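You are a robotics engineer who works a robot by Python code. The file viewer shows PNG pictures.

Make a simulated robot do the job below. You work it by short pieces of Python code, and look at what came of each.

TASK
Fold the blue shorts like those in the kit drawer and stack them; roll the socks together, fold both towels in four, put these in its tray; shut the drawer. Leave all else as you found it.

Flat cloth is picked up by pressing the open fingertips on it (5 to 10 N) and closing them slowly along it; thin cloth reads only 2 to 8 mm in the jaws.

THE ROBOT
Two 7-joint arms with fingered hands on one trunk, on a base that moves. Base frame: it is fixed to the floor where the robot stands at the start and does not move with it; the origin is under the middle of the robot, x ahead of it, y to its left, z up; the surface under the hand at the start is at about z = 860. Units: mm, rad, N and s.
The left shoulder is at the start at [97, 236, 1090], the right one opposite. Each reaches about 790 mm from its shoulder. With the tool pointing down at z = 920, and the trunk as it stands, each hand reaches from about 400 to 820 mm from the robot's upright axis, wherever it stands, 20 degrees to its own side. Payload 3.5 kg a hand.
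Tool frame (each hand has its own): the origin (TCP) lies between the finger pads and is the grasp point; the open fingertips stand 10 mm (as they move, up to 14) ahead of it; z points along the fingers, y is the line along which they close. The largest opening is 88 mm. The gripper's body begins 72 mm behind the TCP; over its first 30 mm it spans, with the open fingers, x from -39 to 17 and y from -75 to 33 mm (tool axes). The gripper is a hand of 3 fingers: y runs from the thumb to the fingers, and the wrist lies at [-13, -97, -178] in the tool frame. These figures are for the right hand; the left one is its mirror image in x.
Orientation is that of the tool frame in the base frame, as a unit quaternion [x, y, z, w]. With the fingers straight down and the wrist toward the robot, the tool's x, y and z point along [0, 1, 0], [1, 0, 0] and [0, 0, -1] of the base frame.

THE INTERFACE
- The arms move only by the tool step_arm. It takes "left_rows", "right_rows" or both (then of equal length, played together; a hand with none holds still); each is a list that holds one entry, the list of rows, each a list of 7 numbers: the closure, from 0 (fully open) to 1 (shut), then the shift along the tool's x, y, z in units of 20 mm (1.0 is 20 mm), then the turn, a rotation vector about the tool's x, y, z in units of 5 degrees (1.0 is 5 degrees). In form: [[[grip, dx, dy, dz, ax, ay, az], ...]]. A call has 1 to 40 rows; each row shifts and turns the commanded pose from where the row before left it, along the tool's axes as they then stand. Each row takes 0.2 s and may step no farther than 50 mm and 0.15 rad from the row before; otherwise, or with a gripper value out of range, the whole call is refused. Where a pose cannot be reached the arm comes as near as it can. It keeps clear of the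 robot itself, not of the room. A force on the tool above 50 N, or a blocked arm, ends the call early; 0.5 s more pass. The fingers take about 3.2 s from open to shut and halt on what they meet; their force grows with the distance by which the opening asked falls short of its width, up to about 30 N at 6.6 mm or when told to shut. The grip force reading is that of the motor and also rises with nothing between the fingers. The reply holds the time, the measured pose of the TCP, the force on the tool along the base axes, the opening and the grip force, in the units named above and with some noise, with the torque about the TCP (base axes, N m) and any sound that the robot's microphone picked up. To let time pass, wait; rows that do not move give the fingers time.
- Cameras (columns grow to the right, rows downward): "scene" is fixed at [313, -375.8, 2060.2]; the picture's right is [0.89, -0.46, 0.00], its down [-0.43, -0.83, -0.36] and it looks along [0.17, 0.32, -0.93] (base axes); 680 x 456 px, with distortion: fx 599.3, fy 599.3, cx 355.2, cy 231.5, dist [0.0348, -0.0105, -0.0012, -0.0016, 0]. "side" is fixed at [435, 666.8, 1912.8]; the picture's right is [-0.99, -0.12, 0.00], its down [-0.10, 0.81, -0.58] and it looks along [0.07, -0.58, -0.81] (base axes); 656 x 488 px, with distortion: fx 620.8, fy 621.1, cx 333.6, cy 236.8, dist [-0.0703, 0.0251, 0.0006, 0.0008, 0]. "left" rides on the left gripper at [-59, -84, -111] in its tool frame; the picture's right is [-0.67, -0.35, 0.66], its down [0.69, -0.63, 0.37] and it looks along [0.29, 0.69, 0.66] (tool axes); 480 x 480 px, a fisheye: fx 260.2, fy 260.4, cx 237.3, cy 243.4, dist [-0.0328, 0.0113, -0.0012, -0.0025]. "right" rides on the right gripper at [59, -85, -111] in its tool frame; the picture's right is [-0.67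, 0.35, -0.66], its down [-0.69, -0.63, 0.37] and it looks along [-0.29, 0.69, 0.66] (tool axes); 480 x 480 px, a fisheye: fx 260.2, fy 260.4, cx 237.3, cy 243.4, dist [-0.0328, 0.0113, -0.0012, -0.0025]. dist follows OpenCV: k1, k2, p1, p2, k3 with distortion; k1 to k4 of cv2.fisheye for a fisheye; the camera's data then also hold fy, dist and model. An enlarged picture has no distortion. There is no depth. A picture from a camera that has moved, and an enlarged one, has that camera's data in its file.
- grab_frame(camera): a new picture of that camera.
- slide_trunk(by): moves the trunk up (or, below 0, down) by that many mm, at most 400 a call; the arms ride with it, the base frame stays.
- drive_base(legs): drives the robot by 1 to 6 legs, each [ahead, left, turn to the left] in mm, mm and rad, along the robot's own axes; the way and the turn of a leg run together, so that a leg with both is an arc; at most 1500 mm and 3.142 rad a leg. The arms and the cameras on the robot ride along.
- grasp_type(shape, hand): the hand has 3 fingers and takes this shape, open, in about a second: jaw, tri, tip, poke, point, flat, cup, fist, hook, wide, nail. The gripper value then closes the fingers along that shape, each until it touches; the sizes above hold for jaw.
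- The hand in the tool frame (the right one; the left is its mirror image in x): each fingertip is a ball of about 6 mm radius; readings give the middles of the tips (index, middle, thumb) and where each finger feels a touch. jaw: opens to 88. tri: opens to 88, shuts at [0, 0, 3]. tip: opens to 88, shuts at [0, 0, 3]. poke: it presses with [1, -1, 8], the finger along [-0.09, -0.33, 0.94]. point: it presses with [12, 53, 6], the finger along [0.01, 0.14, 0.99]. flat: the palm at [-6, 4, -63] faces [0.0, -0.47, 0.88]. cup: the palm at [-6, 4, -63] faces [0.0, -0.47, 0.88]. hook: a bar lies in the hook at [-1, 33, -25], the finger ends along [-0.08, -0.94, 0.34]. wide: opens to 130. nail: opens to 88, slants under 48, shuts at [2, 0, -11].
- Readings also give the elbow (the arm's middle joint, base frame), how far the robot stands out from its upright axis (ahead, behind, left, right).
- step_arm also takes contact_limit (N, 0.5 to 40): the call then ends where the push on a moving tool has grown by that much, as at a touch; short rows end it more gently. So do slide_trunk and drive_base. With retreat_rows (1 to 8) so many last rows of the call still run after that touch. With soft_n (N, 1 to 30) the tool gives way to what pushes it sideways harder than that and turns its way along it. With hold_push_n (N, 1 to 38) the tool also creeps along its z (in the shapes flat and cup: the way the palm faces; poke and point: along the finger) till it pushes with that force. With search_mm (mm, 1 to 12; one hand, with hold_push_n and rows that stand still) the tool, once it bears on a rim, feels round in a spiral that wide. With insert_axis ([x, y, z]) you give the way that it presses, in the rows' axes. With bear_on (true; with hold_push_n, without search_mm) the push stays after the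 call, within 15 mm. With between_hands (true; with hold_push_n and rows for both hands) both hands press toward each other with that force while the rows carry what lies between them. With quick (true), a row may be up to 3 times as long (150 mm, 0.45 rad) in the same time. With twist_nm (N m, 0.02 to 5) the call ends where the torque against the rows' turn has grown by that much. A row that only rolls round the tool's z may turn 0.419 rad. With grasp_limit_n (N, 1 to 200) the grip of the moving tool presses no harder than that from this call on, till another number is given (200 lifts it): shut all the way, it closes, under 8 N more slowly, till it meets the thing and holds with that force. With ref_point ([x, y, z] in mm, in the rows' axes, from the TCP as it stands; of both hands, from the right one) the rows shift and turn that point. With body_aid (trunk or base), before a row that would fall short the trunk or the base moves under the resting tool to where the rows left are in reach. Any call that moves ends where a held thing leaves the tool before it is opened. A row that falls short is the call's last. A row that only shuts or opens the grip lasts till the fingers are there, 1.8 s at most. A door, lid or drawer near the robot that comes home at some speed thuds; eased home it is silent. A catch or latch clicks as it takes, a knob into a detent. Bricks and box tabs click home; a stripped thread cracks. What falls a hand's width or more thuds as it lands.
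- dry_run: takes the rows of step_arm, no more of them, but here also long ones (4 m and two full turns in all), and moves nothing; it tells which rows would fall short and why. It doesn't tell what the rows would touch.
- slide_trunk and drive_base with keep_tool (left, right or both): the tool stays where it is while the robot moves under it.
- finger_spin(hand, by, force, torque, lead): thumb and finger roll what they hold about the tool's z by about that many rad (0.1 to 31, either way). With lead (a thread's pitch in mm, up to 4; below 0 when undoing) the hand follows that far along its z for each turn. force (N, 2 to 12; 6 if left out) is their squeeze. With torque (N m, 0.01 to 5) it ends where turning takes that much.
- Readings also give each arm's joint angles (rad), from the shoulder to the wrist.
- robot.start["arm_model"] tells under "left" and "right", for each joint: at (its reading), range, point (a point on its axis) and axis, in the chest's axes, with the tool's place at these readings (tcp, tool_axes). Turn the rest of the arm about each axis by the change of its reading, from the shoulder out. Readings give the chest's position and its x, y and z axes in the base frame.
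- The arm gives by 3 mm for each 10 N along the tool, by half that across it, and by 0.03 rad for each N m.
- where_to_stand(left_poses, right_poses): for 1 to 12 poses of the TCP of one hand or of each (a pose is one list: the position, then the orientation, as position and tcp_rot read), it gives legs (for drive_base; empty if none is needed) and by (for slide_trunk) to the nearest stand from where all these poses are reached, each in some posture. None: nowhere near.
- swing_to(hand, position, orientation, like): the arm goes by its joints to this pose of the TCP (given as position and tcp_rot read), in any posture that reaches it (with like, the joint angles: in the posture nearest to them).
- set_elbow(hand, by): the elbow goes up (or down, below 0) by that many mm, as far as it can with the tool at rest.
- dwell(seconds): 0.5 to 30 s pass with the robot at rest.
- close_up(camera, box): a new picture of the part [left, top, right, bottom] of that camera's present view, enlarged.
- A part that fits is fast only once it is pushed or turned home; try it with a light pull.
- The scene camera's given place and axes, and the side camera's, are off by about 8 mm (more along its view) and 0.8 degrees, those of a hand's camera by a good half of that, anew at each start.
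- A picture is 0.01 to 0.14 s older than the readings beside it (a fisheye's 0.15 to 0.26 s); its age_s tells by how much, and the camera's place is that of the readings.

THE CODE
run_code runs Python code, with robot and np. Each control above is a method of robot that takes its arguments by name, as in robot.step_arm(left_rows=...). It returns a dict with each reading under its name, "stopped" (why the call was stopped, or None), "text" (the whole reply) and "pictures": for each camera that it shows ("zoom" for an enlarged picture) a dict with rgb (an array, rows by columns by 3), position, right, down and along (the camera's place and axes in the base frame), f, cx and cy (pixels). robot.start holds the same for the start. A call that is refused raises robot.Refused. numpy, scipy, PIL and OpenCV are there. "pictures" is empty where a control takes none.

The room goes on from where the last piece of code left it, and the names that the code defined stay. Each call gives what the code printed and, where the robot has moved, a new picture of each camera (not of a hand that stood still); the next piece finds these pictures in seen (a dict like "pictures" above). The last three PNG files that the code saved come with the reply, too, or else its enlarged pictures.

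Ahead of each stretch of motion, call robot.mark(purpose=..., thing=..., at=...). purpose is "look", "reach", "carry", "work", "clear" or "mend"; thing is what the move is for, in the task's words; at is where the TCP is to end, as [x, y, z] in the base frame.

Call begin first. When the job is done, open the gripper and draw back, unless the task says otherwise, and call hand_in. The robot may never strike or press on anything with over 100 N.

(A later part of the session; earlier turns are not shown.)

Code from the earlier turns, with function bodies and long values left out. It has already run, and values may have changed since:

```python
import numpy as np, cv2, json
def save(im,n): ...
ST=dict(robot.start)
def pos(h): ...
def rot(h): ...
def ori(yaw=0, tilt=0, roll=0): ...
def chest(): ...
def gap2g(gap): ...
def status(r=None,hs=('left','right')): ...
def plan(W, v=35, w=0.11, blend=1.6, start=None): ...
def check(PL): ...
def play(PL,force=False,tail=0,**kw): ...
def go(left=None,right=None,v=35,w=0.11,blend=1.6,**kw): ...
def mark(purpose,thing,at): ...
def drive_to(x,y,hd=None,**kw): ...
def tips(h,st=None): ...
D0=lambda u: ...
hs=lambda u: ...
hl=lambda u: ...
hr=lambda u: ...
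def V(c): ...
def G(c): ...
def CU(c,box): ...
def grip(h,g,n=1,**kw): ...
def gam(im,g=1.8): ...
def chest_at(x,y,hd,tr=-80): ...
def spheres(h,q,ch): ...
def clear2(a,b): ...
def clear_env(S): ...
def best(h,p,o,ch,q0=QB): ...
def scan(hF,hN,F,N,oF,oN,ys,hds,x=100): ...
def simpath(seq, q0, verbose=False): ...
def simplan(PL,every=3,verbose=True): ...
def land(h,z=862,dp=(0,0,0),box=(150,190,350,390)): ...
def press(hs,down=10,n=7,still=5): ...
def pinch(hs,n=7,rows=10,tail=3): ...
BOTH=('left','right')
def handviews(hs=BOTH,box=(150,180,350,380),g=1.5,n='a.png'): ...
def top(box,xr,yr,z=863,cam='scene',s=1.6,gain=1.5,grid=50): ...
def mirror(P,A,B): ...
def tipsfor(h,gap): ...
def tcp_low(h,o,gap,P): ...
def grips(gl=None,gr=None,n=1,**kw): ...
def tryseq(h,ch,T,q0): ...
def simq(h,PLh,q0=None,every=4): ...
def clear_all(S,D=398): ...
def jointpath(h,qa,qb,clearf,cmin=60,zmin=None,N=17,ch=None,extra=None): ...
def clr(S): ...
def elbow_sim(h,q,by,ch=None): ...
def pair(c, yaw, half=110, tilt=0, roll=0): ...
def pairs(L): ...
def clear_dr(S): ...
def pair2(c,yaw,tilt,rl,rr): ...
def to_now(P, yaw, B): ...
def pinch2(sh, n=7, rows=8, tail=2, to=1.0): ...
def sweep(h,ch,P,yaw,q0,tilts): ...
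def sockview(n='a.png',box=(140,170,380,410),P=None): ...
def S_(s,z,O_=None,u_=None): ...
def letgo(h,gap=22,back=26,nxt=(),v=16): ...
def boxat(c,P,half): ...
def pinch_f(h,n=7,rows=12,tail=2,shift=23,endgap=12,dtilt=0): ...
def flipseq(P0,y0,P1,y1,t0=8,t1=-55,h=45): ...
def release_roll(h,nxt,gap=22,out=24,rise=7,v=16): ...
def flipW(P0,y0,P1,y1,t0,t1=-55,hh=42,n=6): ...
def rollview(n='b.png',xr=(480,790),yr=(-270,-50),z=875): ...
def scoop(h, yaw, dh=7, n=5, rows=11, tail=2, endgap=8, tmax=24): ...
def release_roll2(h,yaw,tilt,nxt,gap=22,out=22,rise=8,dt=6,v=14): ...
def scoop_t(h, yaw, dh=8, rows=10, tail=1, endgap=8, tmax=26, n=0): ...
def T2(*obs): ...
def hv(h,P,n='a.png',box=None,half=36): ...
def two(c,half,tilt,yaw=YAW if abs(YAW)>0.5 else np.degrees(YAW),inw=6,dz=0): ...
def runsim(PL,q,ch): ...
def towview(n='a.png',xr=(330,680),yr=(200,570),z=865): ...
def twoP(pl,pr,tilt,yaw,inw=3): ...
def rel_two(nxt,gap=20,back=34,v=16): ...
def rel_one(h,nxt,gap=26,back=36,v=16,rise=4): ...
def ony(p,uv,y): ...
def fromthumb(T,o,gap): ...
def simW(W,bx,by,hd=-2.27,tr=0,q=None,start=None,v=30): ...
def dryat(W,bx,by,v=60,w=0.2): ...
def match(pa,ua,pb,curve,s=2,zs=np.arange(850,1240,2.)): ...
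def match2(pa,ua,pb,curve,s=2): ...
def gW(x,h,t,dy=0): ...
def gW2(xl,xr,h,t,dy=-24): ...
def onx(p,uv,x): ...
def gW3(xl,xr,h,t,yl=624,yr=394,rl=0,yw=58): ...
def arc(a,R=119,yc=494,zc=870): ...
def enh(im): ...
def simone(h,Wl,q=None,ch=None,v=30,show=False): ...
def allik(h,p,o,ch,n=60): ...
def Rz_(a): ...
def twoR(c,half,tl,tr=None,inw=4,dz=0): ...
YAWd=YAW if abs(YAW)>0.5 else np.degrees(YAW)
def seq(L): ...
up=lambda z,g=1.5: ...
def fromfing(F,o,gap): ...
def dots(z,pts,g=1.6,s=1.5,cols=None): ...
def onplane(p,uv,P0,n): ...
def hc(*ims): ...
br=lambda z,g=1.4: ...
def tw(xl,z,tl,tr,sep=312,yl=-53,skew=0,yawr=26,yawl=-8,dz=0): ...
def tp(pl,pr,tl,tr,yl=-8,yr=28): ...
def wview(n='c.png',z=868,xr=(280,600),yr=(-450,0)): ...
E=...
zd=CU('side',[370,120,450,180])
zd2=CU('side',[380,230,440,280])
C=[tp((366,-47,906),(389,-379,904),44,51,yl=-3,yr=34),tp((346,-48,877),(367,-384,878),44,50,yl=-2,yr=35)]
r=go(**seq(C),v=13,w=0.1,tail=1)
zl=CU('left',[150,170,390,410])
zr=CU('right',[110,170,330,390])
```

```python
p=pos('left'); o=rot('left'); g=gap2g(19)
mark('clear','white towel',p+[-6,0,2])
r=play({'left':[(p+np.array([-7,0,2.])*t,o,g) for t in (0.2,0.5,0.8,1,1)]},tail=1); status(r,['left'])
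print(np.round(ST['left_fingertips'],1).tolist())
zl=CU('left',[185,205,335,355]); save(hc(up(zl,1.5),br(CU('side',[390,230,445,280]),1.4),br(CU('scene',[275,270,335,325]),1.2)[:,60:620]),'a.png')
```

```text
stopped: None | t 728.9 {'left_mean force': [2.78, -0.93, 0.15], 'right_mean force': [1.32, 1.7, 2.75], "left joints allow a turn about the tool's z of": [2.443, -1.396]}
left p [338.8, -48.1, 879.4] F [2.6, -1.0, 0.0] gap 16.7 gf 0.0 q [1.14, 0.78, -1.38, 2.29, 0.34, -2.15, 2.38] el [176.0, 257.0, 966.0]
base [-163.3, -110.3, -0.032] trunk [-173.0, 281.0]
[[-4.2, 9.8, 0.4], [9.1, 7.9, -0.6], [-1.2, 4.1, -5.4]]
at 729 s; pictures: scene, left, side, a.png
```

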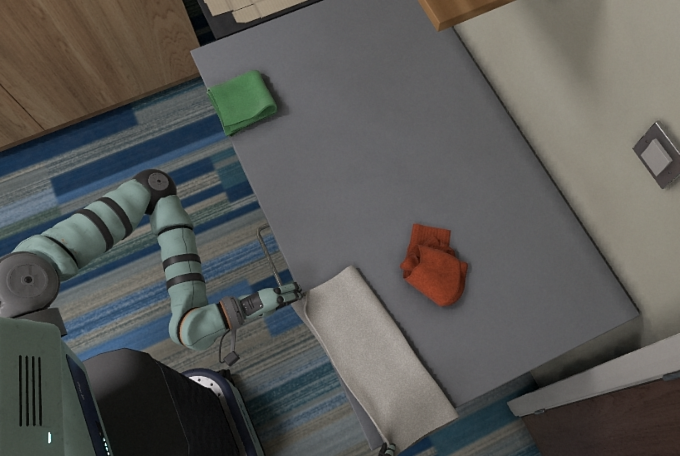

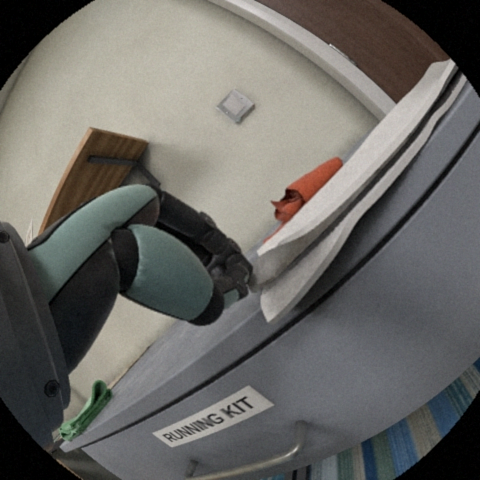

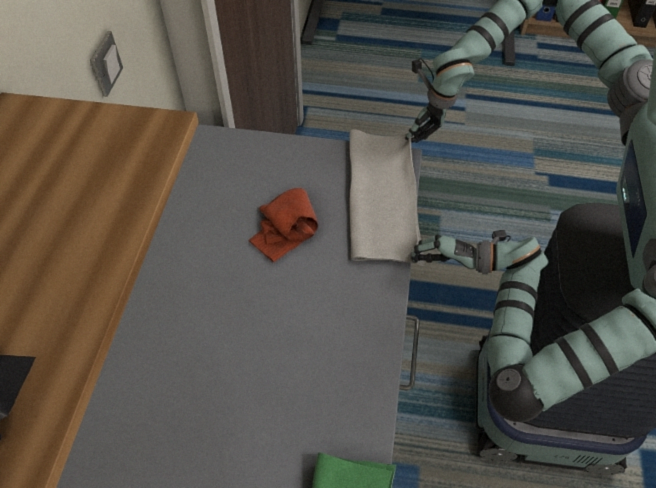

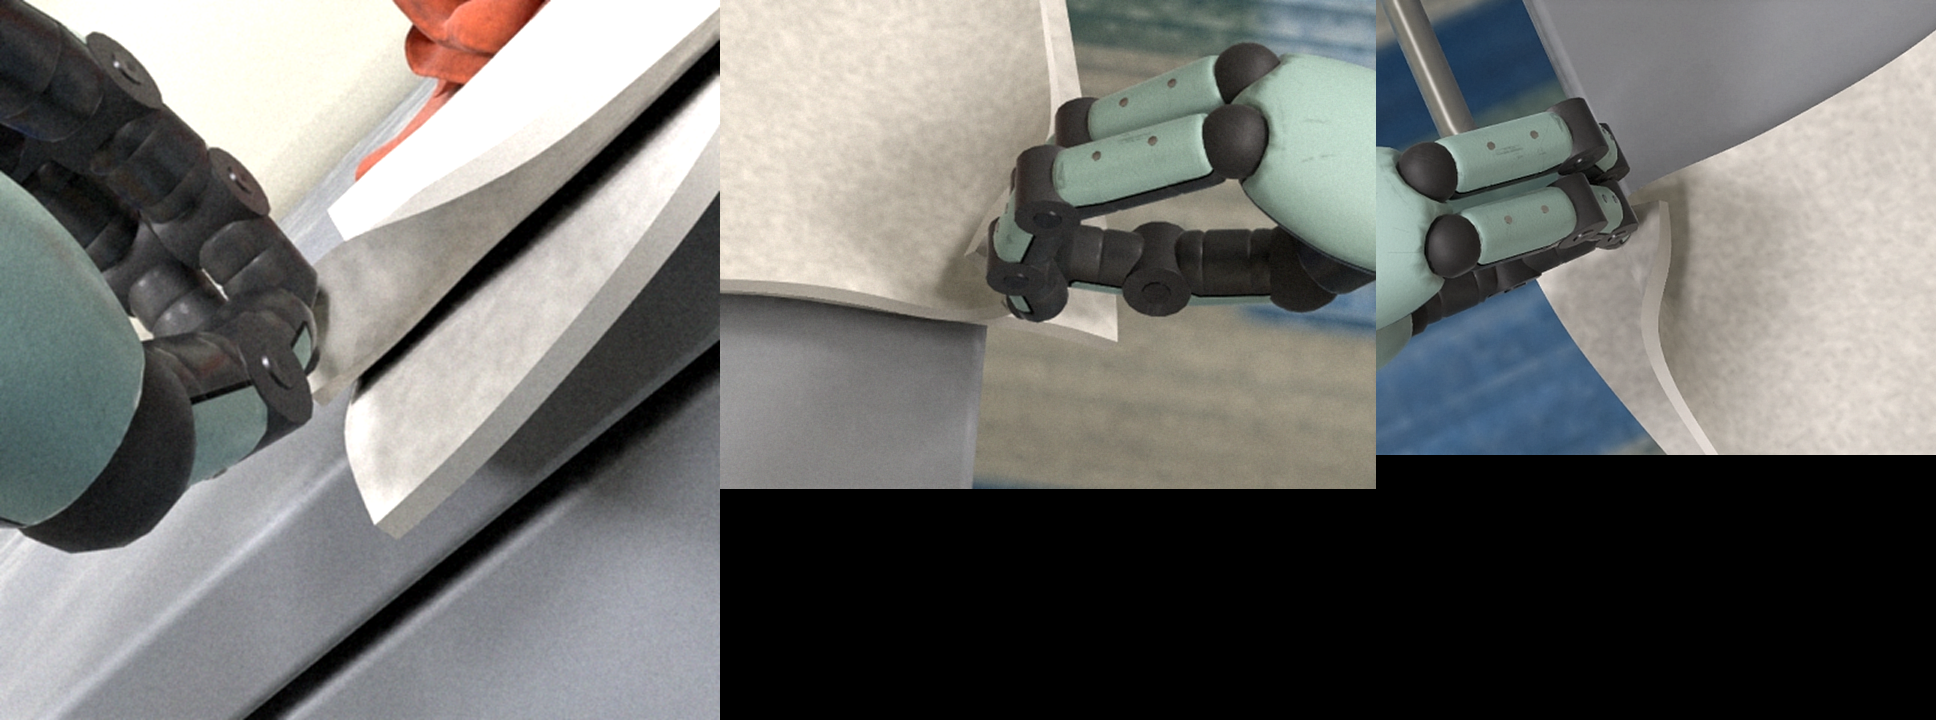

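```python
PR=release_roll2('right',215,-50,[],gap=22,out=30,rise=5,dt=4,v=12)['right']
n=len(PR); p=pos('left'); o=rot('left')
PLl=[(p+np.array([-24,6,10.])*min(1,(i+1)/(n-1)),o,gap2g(19) if i<3 else gap2g(34)) for i in range(n)]
mark('clear','white towel',PR[-1][0])
r=play({'left':PLl,'right':PR},tail=1); status(r)
print(np.round(ST['left_fingertips'],1).tolist(),np.round(ST['right_fingertips'],1).tolist())
wview(z=867)
zl=CU('left',[150,170,390,410]); zr=CU('right',[110,170,330,390]); save(hc(up(zl,1.5),up(zr,1.5)),'a.png')
save(hc(br(CU('side',[330,110,460,285]),1.4),br(CU('scene',[270,260,470,456]),1.2)),'b.png')
```

```text
stopped: None | t 731.5 {"left joints allow a turn about the tool's z of": [2.269, -1.396], "right joints allow a turn about the tool's z of": [4.363, -1.047]}
left p [314.8, -41.4, 889.0] F [2.8, -1.6, -1.4] gap 32.6 gf 0.1 q [1.07, 0.78, -1.34, 2.38, 0.35, -2.24, 2.36] el [165.0, 262.0, 954.0]
right p [346.8, -398.3, 889.2] F [0.7, 2.5, -0.6] gap 23.8 gf 0.2 q [1.87, 1.45, -1.81, 1.98, -1.78, 1.23, -0.12] el [81.0, -594.0, 1186.0]
base [-163.3, -110.3, -0.032] trunk [-173.0, 281.0]
[[-4.7, 23.3, 2.9], [9.7, 23.4, 4.0], [0.2, -23.5, 3.2]] [[5.0, 16.6, 2.4], [-9.3, 16.7, 3.2], [-0.1, -18.4, 2.1]]
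at 732 s; pictures: scene, right, left, side, c.png, a.png, b.png
```

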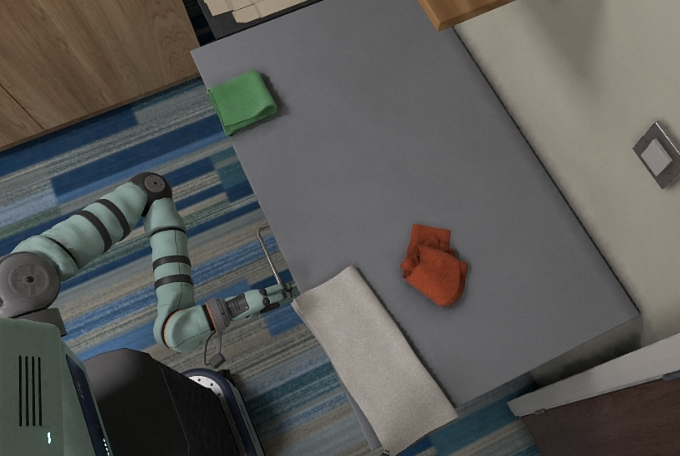

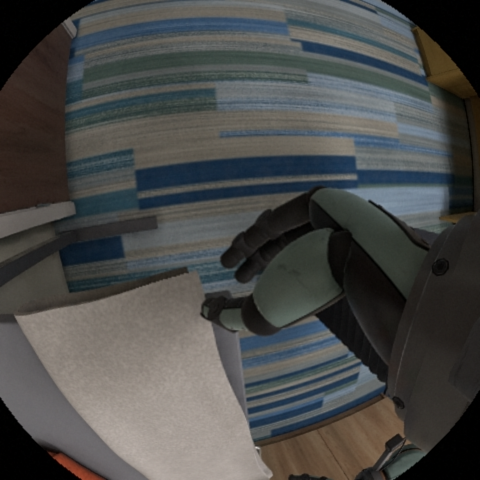

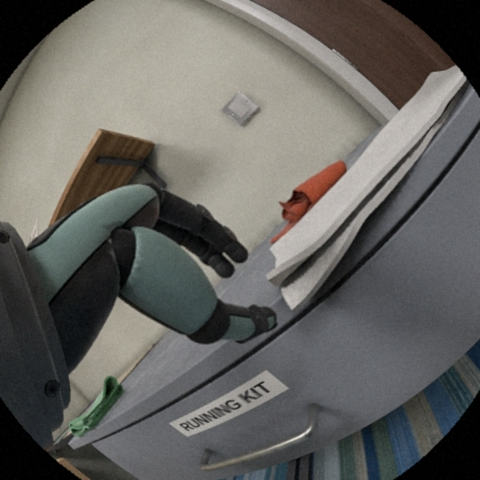

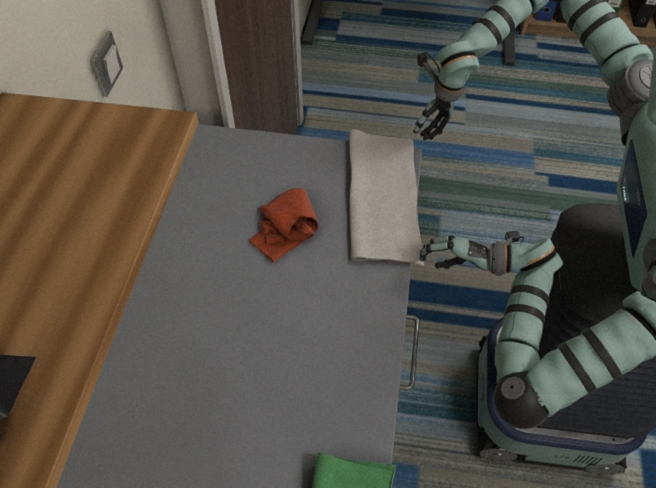

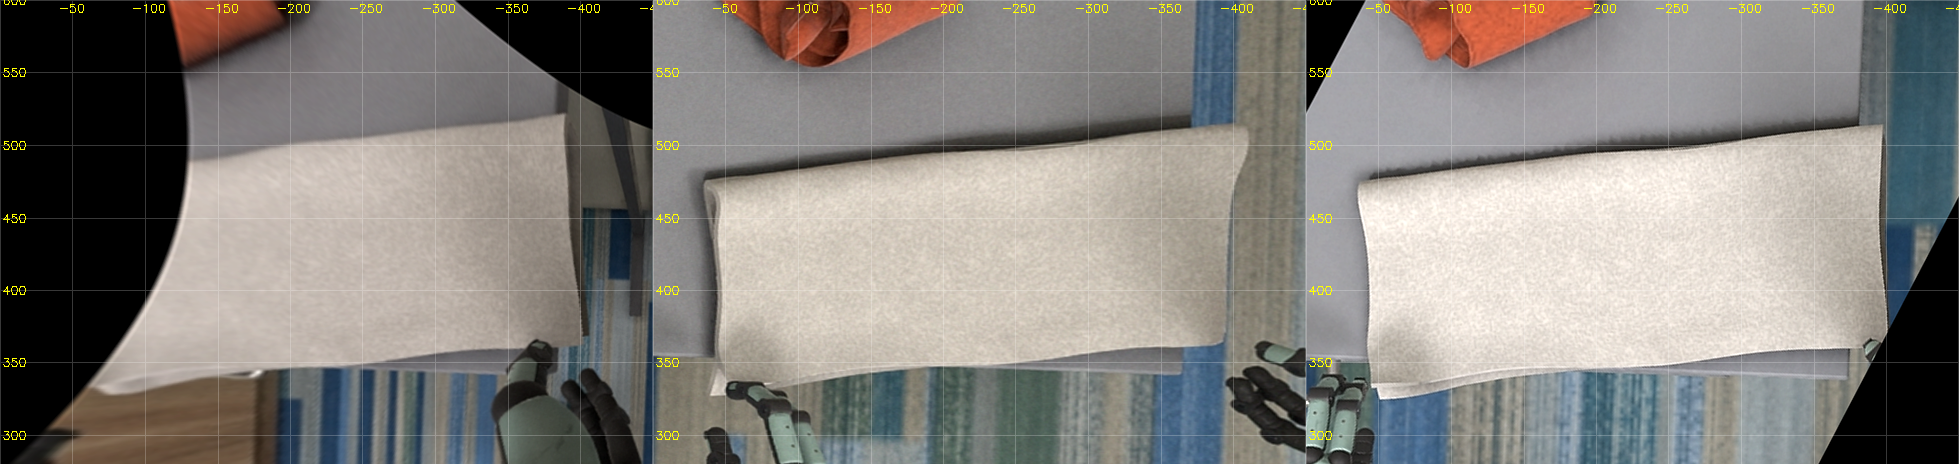

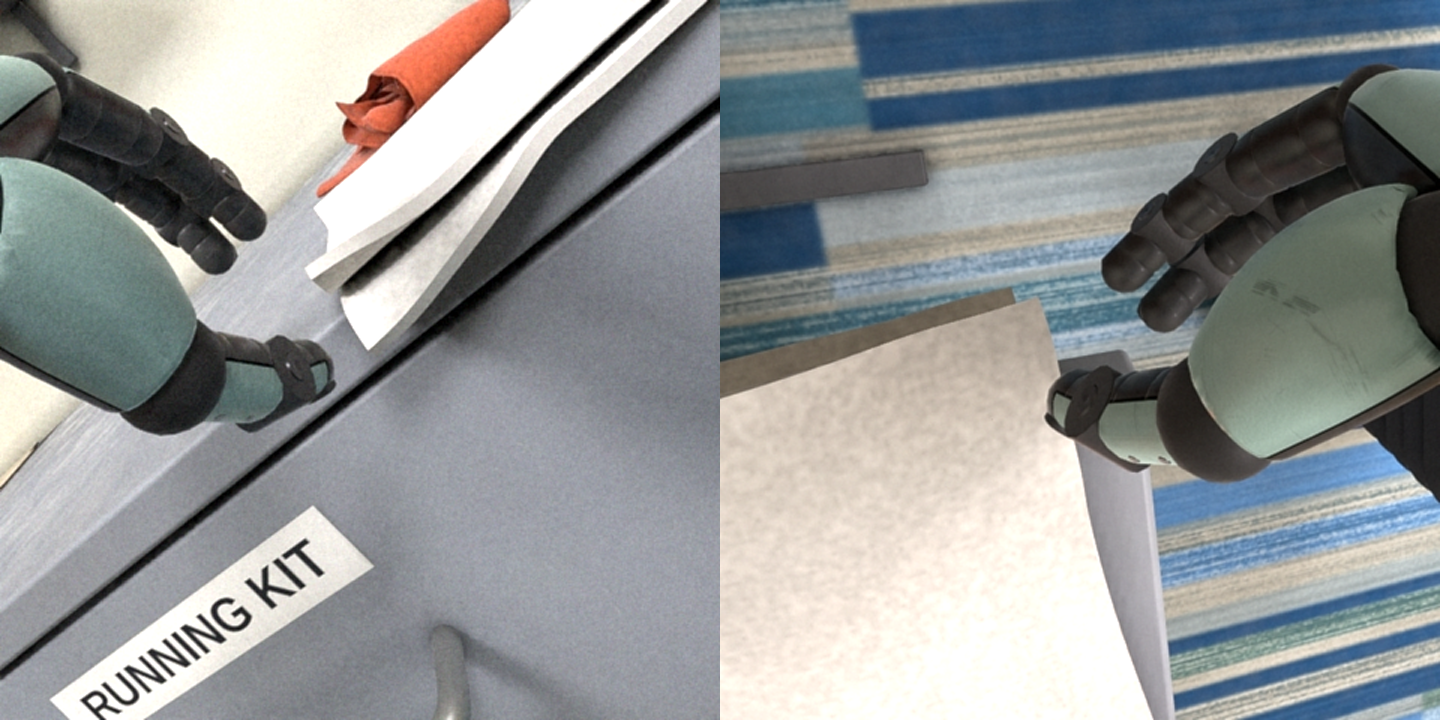

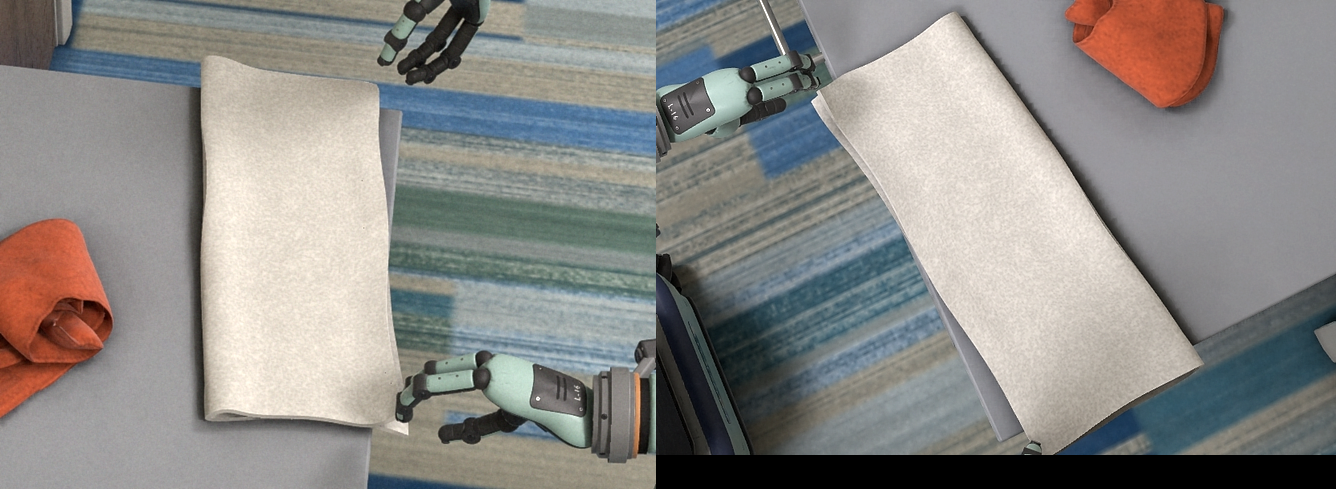

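```python
import linecache
U=np.array([-0.094,0.9956,0]); Cw=np.array([416.5,-213,0.])
def aw(s,z): return Cw+U*s+[0,0,z]
gR=gap2g(30); gP=gap2g(9); YW=93
WR0=[((362,-445,900),ori(50,45)*Rz_(-100),gR),((415,-442,872),ori(85,46)*Rz_(-15),gR),((434,-420,863),ori(YW,46),gR)]
WR1=[((432,-386,864),ori(YW,46),gR),(aw(-147,948),ori(YW,38),1),(aw(-101,999),ori(YW,24),1),(aw(-39,1027),ori(YW,8),1),(aw(22,1024),ori(YW,-6),1),(aw(78,979),ori(YW,-22),1),(aw(120,937),ori(YW,-35),1),(aw(159,892),ori(YW,-46),1)]
print(check(plan({'right':WR0+WR1},40,0.15)))
for bx2,by2 in ((-163,-110),(-120,-110),(-90,-110),(-90,-140)):
    print(bx2,by2); off=np.array([bx2+163.3,by2+110.3,0])
    q_=simW({'right':WR0,'left':[((360+off[0],-60,940),ori(-30,40),gP),((440,-140,930),ori(-65,39),gP),((472,-191,900),ori(-67,39),gP)]},bx2,by2)
    q_=simW({'right':WR1[:4]},bx2,by2,q=q_)
    q_=simW({'right':WR1[4:],'left':[((465,-130,925),ori(-67,38),gP),((450,0,960),ori(-50,35),gP),((430,130,985),ori(-25,35),gP),((410,200,1000),ori(-5,40),gP)]},bx2,by2,q=q_)
```

```text
['right hand would fall short: row 16, 17, 18 (row 16: the arm is stretched; short by 7.0 mm and 0.122 rad; the last pose is in reach with the trunk moved by -150.0 mm; with body_aid the robot looks for a place from which the rows are in reach)']
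-163 -110
err,marg,arms,env [ 75.57   0.1  210.41   5.13] {'left': ([1.49, 0.7, -1.34, 1.31, -0.4, 0.23, 1.7], [229.0, 201.0, 1038.0]), 'right': ([1.32, 0.83, -1.02, 0.35, -1.08, 2.21, 0.51], [175.0, -502.0, 1020.0])}
err,marg,arms,env [ 54.81   0.02 110.91  21.29] {'left': ([1.49, 0.7, -1.34, 1.31, -0.4, 0.23, 1.7], [229.0, 201.0, 1038.0]), 'right': ([1.91, 0.43, -0.51, 0.05, -2.41, 2.35, 0.79], [220.0, -344.0, 1163.0])}
err,marg,arms,env [52.48  0.02 63.99 52.04] {'left': ([1.89, 1.82, -1.9, 2.26, 0.18, -0.81, 2.12], [18.0, 400.0, 1180.0]), 'right': ([1.93, -0.27, -0.83, 0.05, -2.81, 2.02, 1.49], [157.0, -153.0, 1097.0])}
-120 -110
err,marg,arms,env [  0.21   0.1  222.59  -5.78] {'left': ([1.49, 0.78, -1.4, 1.55, -0.37, 0.05, 1.78], [266.0, 224.0, 1047.0]), 'right': ([1.39, 0.91, -1.81, 0.49, -0.49, 2.28, 0.24], [209.0, -518.0, 1026.0])}
err,marg,arms,env [  0.16   0.54 108.64  -5.44] {'left': ([1.49, 0.78, -1.4, 1.55, -0.37, 0.05, 1.78], [266.0, 224.0, 1047.0]), 'right': ([2.23, 1.08, -2.03, 1.43, -0.54, 1.23, 1.41], [187.0, -498.0, 1243.0])}
err,marg,arms,env [ 0.15  0.1  74.32 52.94] {'left': ([1.8, 1.94, -1.83, 2.42, 0.17, -0.85, 2.1], [24.0, 408.0, 1178.0]), 'right': ([2.29, -0.09, -2.37, 0.74, -0.87, 1.52, 1.9], [210.0, -180.0, 1172.0])}
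-90 -110
err,marg,arms,env [  0.18   0.1  222.64  -5.78] {'left': ([1.5, 0.83, -1.44, 1.69, -0.33, -0.07, 1.82], [292.0, 237.0, 1054.0]), 'right': ([1.42, 1.1, -1.84, 0.85, -0.36, 2.03, 0.31], [213.0, -558.0, 1058.0])}
err,marg,arms,env [  0.03   0.49 108.62  -5.48] {'left': ([1.5, 0.83, -1.44, 1.69, -0.33, -0.07, 1.82], [292.0, 237.0, 1054.0]), 'right': ([2.3, 1.15, -2.07, 1.59, -0.51, 1.14, 1.46], [198.0, -513.0, 1255.0])}
err,marg,arms,env [ 0.15  0.02 74.32 52.96] {'left': ([2.42, 2.09, -2.45, 2.49, 0.19, -0.85, 1.94], [19.0, 415.0, 1151.0]), 'right': ([2.4, -0.05, -2.35, 0.98, -0.79, 1.37, 2.02], [230.0, -181.0, 1205.0])}
-90 -140
err,marg,arms,env [  0.17   0.08 222.62  -5.78] {'left': ([1.45, 0.91, -1.4, 1.73, -0.43, -0.02, 1.86], [280.0, 231.0, 1052.0]), 'right': ([1.43, 1.12, -1.8, 0.98, -0.3, 1.86, 0.4], [211.0, -591.0, 1064.0])}
err,marg,arms,env [  0.2    0.51 108.61  -5.37] {'left': ([1.45, 0.91, -1.4, 1.73, -0.43, -0.02, 1.86], [280.0, 231.0, 1052.0]), 'right': ([2.3, 1.09, -2.05, 1.59, -0.49, 1.08, 1.52], [208.0, -528.0, 1257.0])}
err,marg,arms,env [ 0.15  0.05 74.32 52.97] {'left': ([1.67, 2.11, -1.75, 2.46, 0.04, -0.71, 2.11], [3.0, 379.0, 1182.0]), 'right': ([2.35, -0.15, -2.38, 0.78, -0.79, 1.49, 1.96], [224.0, -190.0, 1179.0])}
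at 732 s; pictures: scene, side
```

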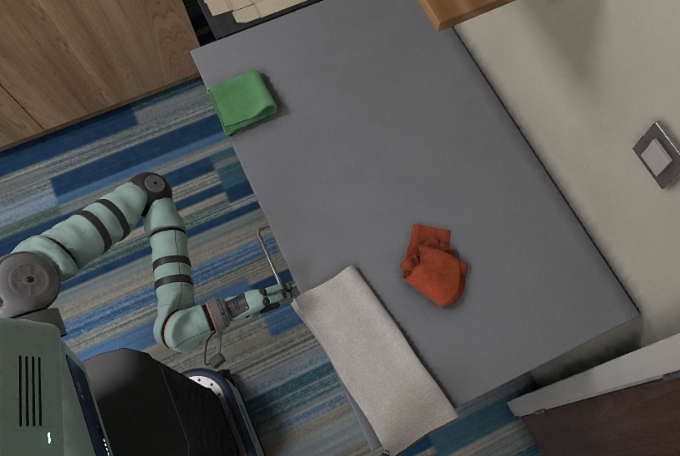

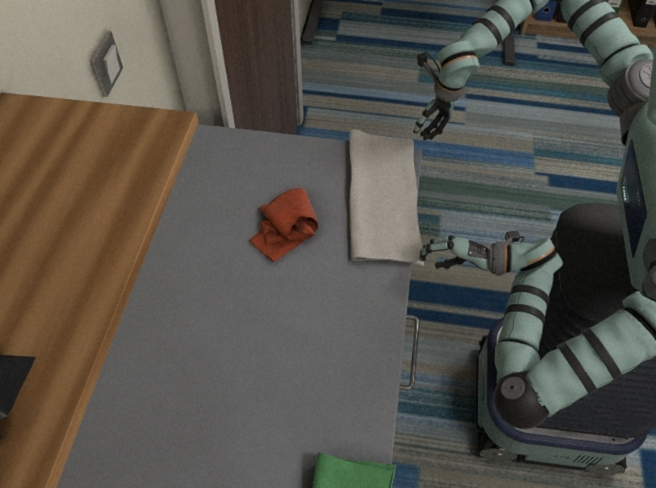

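```python
oP=ori(-58,36)
W={'right':[((340,-425,897),ori(42,46)*Rz_(-150),gR),((345,-450,895),ori(62,46)*Rz_(-80),gR),((371,-446,868),ori(YW,46),gR)],
   'left':[((325,-55,925),ori(-10,42),gap2g(20)),((365,-110,940),ori(-35,38),gP),((408,-168,930),oP,gP)]}
PL=plan(W,26,0.14); print(len(PL['left']),check(PL)); q_=runsim(PL,{h:ST[h+'_joint angles'] for h in BOTH},chest())
mark('reach','white towel',(434,-446,868))
r=play(PL); status(r)
r=drive_to(-100,-113,np.radians(YAWd)); status(r)
zr=CU('right',[60,130,300,370]); save(hc(up(zr,1.5),br(CU('scene',[270,230,490,456]),1.2)),'a.png')
```

```text
20 ['every row is in reach']
err,marg,arms,env [  0.14   0.09 272.29   0.02] {'left': ([1.63, 0.91, -1.55, 1.8, 0.03, -0.29, 1.73], [214.0, 245.0, 1105.0]), 'right': ([1.37, 1.01, -1.84, 0.59, -0.49, 2.28, 0.19], [152.0, -543.0, 1042.0])}
stopped: None | t 736.7 {"left joints allow a turn about the tool's z of": [5.061, -2.094], "right joints allow a turn about the tool's z of": [1.92, 0.0]}
left p [407.4, -168.1, 929.6] F [0.8, -0.9, 1.4] gap 7.5 gf 0.0 q [1.64, 0.92, -1.55, 1.83, 0.04, -0.31, 1.72] el [213.0, 248.0, 1106.0]
right p [371.4, -445.6, 867.8] F [-1.6, 1.0, -2.0] gap 30.9 gf 0.0 q [1.38, 1.03, -1.85, 0.64, -0.47, 2.25, 0.2] el [149.0, -547.0, 1049.0]
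base [-163.3, -110.3, -0.032] trunk [-173.0, 281.0]
stopped: None | t 738.3 {}
left p [469.8, -174.8, 930.2] F [2.5, -0.3, -0.3] gap 7.5 gf 0.0 q [1.64, 0.92, -1.55, 1.83, 0.05, -0.31, 1.73] el [279.0, 243.0, 1107.0]
right p [431.7, -451.9, 867.9] F [-0.6, 0.0, -2.1] gap 30.9 gf 0.0 q [1.38, 1.04, -1.84, 0.64, -0.47, 2.25, 0.2] el [208.0, -552.0, 1050.0]
base [-102.6, -117.2, -0.035] trunk [-173.0, 282.0]
at 738 s; pictures: scene, right, left, side, a.png
```

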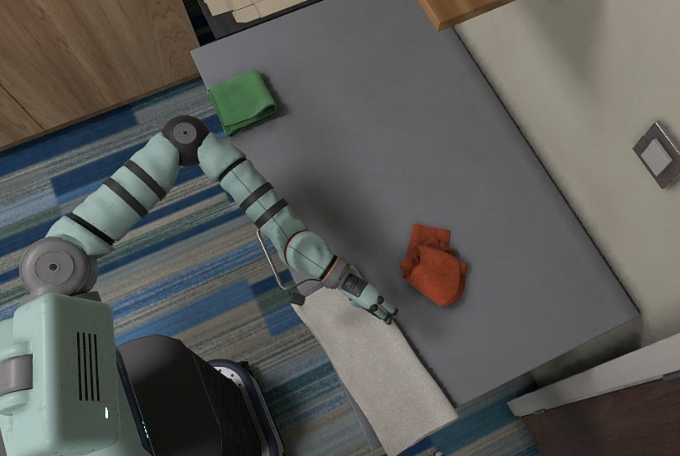

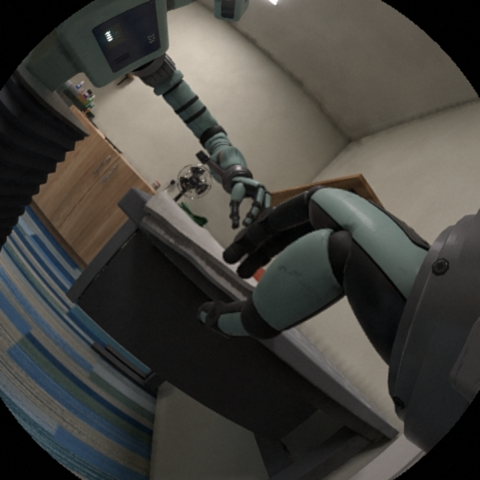

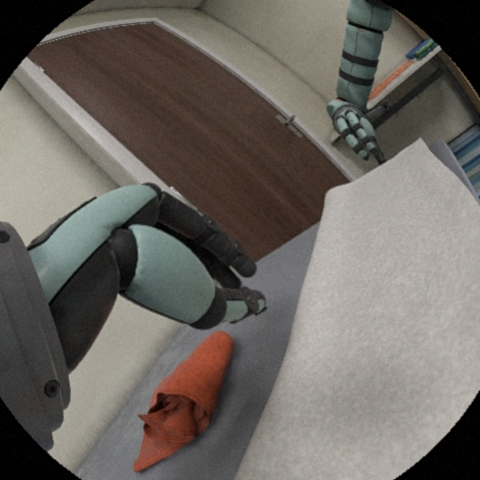

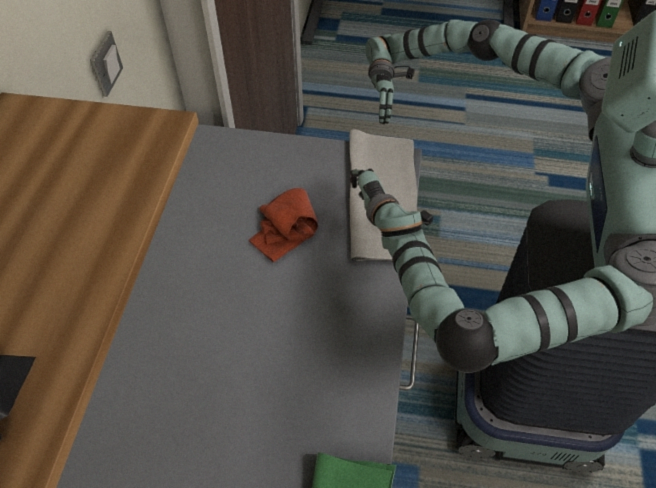

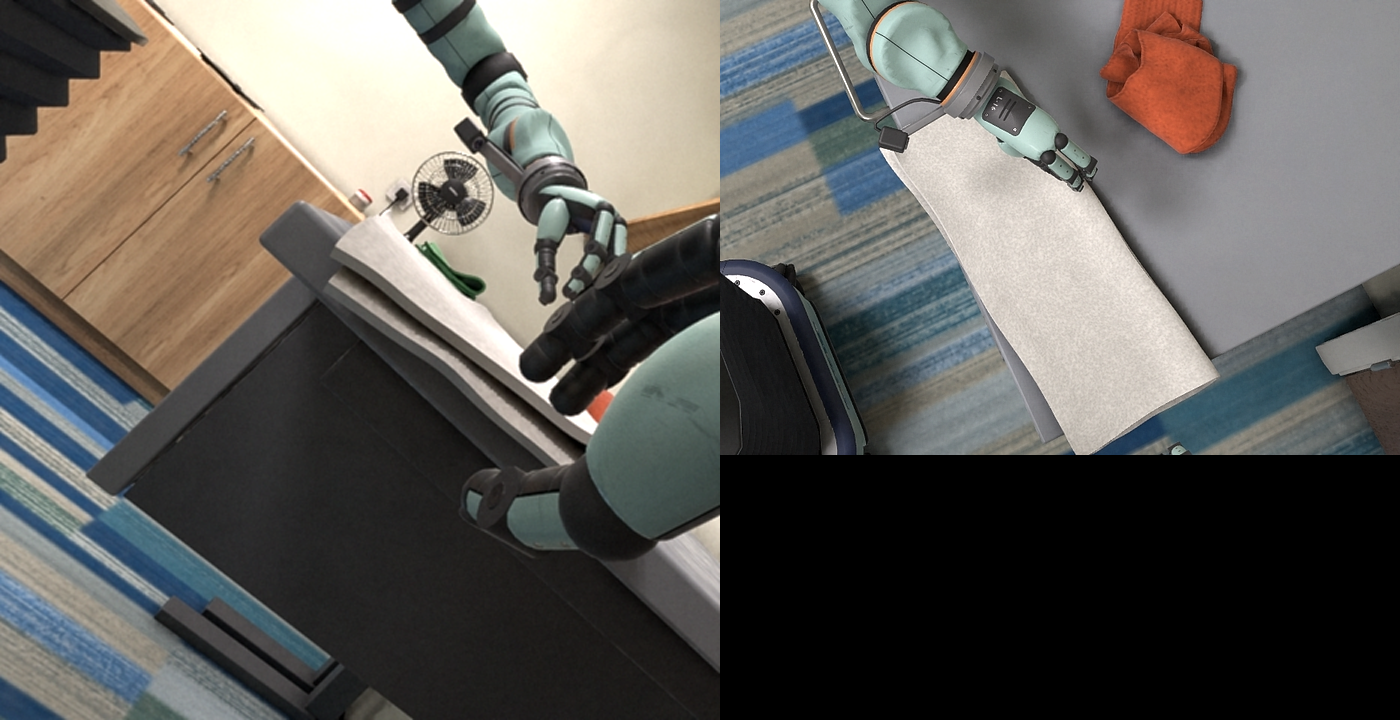

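```python
zr=CU('right',[110,180,270,340]); save(hc(cv2.resize(br(zr,1.7),None,fx=2,fy=2,interpolation=cv2.INTER_CUBIC)),'a.png')
zr0=CU('right',[60,130,300,370])
for n,uv in (('top corner',(336,247)),('top corner lo',(331,257)),('bot corner',(332,276)),('bot lo',(328,286)),('top mid',(440,333)),('top mid lo',(436,345)),('bot mid',(430,355)),('bot mid lo',(424,367)),('top2',(500,385)),('bot2lo',(485,415))):
    print(n,ony(zr0,np.array(uv)/1.5,-397).round(1))
print('desk corner',onx(zr0,np.array((305,201))/1.5,341).round(1),onx(zr0,np.array((262,238))/1.5,341).round(1))
```

```text
top corner [ 362.3 -397.   861.5]
top corner lo [ 363.5 -397.   858. ]
bot corner [ 367.9 -397.   853.9]
bot lo [ 369.2 -397.   850.6]
top mid [ 405.3 -397.   865. ]
top mid lo [ 407.3 -397.   861.1]
bot mid [ 408.3 -397.   857.3]
bot mid lo [ 409.8 -397.   852.9]
top2 [ 433.  -397.   866.6]
bot2lo [ 437.  -397.   855.4]
desk corner [ 341.  -369.8  862.6] [ 341.  -374.3  843.4]
at 738 s; pictures: a.png
```

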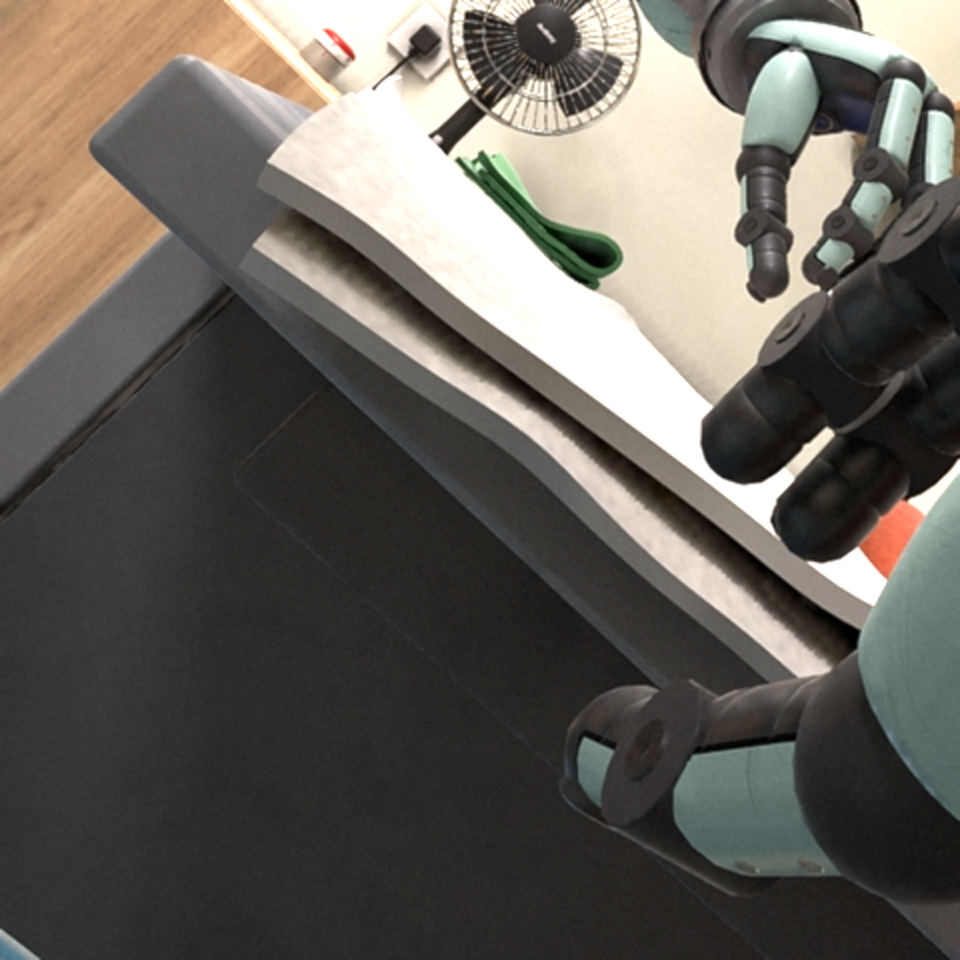

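```python
oR=ori(YW,46); g36=gap2g(36)
mark('reach','white towel',fromthumb((432,-392,844),oR,36))
r=go(right=[(fromthumb((432,-432,844),oR,36),oR,g36),(fromthumb((432,-392,844),oR,36),oR,g36)],left=[((473,-188,903),oP,gP),((474,-190,885),oP,gP)],v=13,tail=1); status(r)
print(tips('right').round(1),tips('left').round(1),[(k,v) for k,v in r.items() if 'touch' in k])
zr=CU('right',[130,200,290,360]); zl=CU('left',[170,200,350,380]); save(hc(up(zr,1.6),up(zl,1.5)),'a.png')
```

```text
stopped: None | t 741.1 {"left joints allow a turn about the tool's z of": [4.887, -2.269], "right joints allow a turn about the tool's z of": [1.92, -4.363]}
left p [474.1, -189.7, 885.3] F [0.3, -1.2, 2.9] gap 7.5 gf 0.0 q [1.51, 0.82, -1.49, 1.74, -0.02, -0.32, 1.69] el [283.0, 227.0, 1063.0]
right p [431.6, -376.4, 862.2] F [-1.4, -0.3, -1.6] gap 36.0 gf 0.0 q [1.44, 1.09, -1.81, 1.0, -0.26, 1.81, 0.41] el [205.0, -558.0, 1069.0]
base [-102.8, -117.2, -0.035] trunk [-173.0, 282.0]
[[ 425.4 -358.5  877.4]
 [ 440.  -357.3  877.6]
 [ 432.4 -391.6  842.6]] [[ 475.1 -201.9  888.3]
 [ 487.1 -193.5  889. ]
 [ 469.9 -183.6  876.7]] []
at 741 s; pictures: scene, right, left, side, a.png
```

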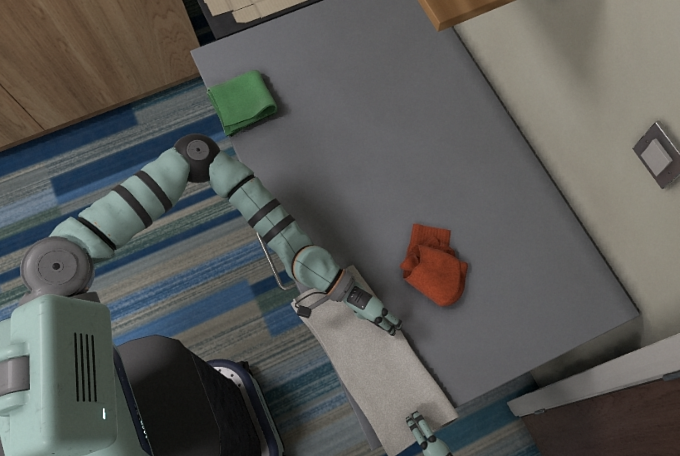

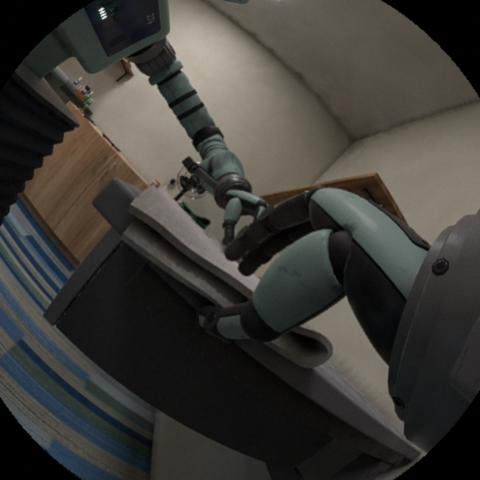

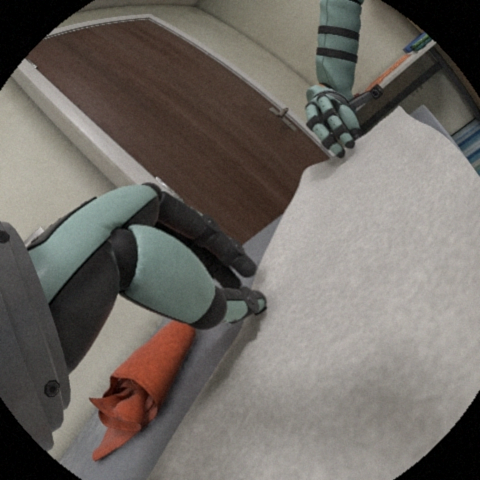

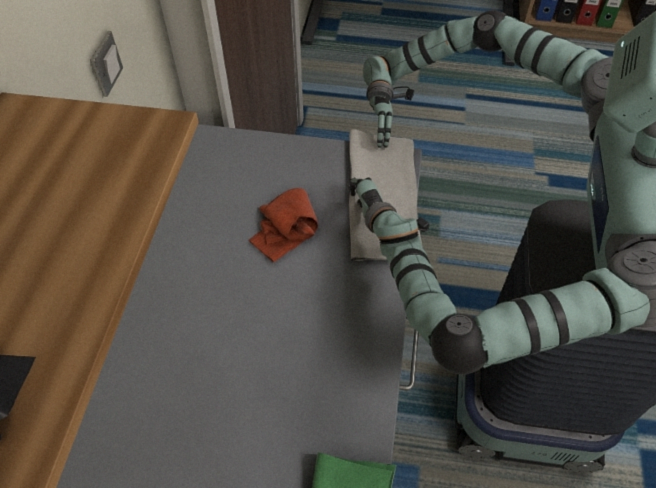

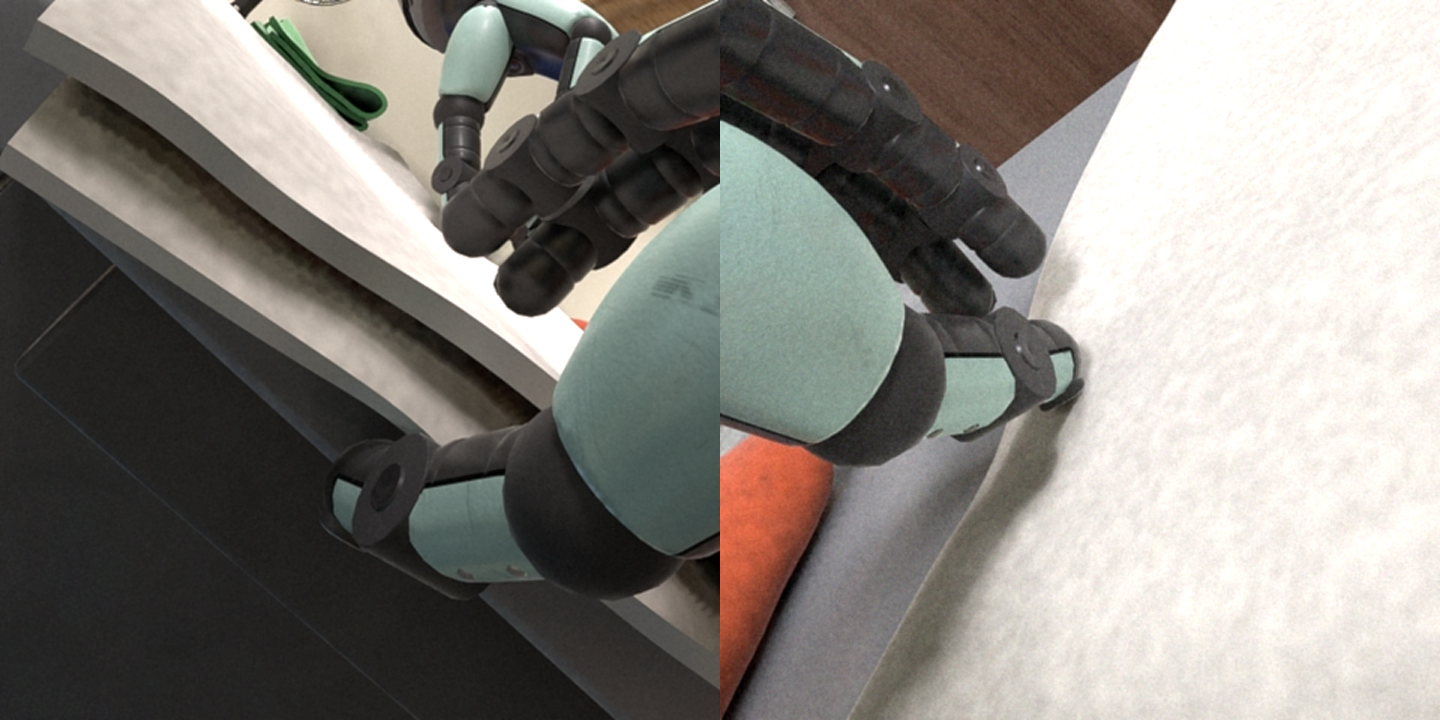

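```python
PL=[(fromthumb(T,oR,G_),oR,gg) for T,G_,gg in [((432,-390,847),33,gap2g(29)),((432,-388.5,851),28,gap2g(23)),((432,-387.5,855),23,gap2g(18)),((432,-387,859),17,gap2g(13)),((432,-386.5,862),12,1.0),((432,-386.5,863),9,1.0)]]
mark('work','white towel',PL[-1][0])
r=play({'right':PL},tail=3); status(r); print(np.round(ST['right_fingertips'],1).tolist(),[(k,v) for k,v in r.items() if 'touch' in k])
zr=CU('right',[130,200,290,360]); save(hc(up(zr,1.6),br(CU('scene',[375,385,470,456]),1.2)),'a.png')
```

```text
stopped: None | t 743.4 {'left_mean force': [0.62, -1.18, 2.03], 'right_mean force': [-1.8, 1.41, -0.91], "right joints allow a turn about the tool's z of": [1.92, -4.538]}
left p [473.9, -189.3, 885.4] F [0.6, -1.1, 2.1] gap 7.5 gf 0.1 q [1.51, 0.81, -1.49, 1.73, -0.03, -0.32, 1.69] el [283.0, 227.0, 1063.0]
right p [431.7, -380.4, 873.1] F [-1.3, 1.7, -0.3] gap 7.5 gf 29.8 q [1.45, 1.11, -1.81, 1.01, -0.27, 1.81, 0.44] el [203.0, -561.0, 1076.0]
base [-102.8, -117.2, -0.035] trunk [-173.0, 282.0]
[[3.4, 6.2, 0.9], [-6.1, 4.6, 4.0], [1.3, -7.8, 0.5]] []
at 743 s; pictures: scene, right, side, a.png
```

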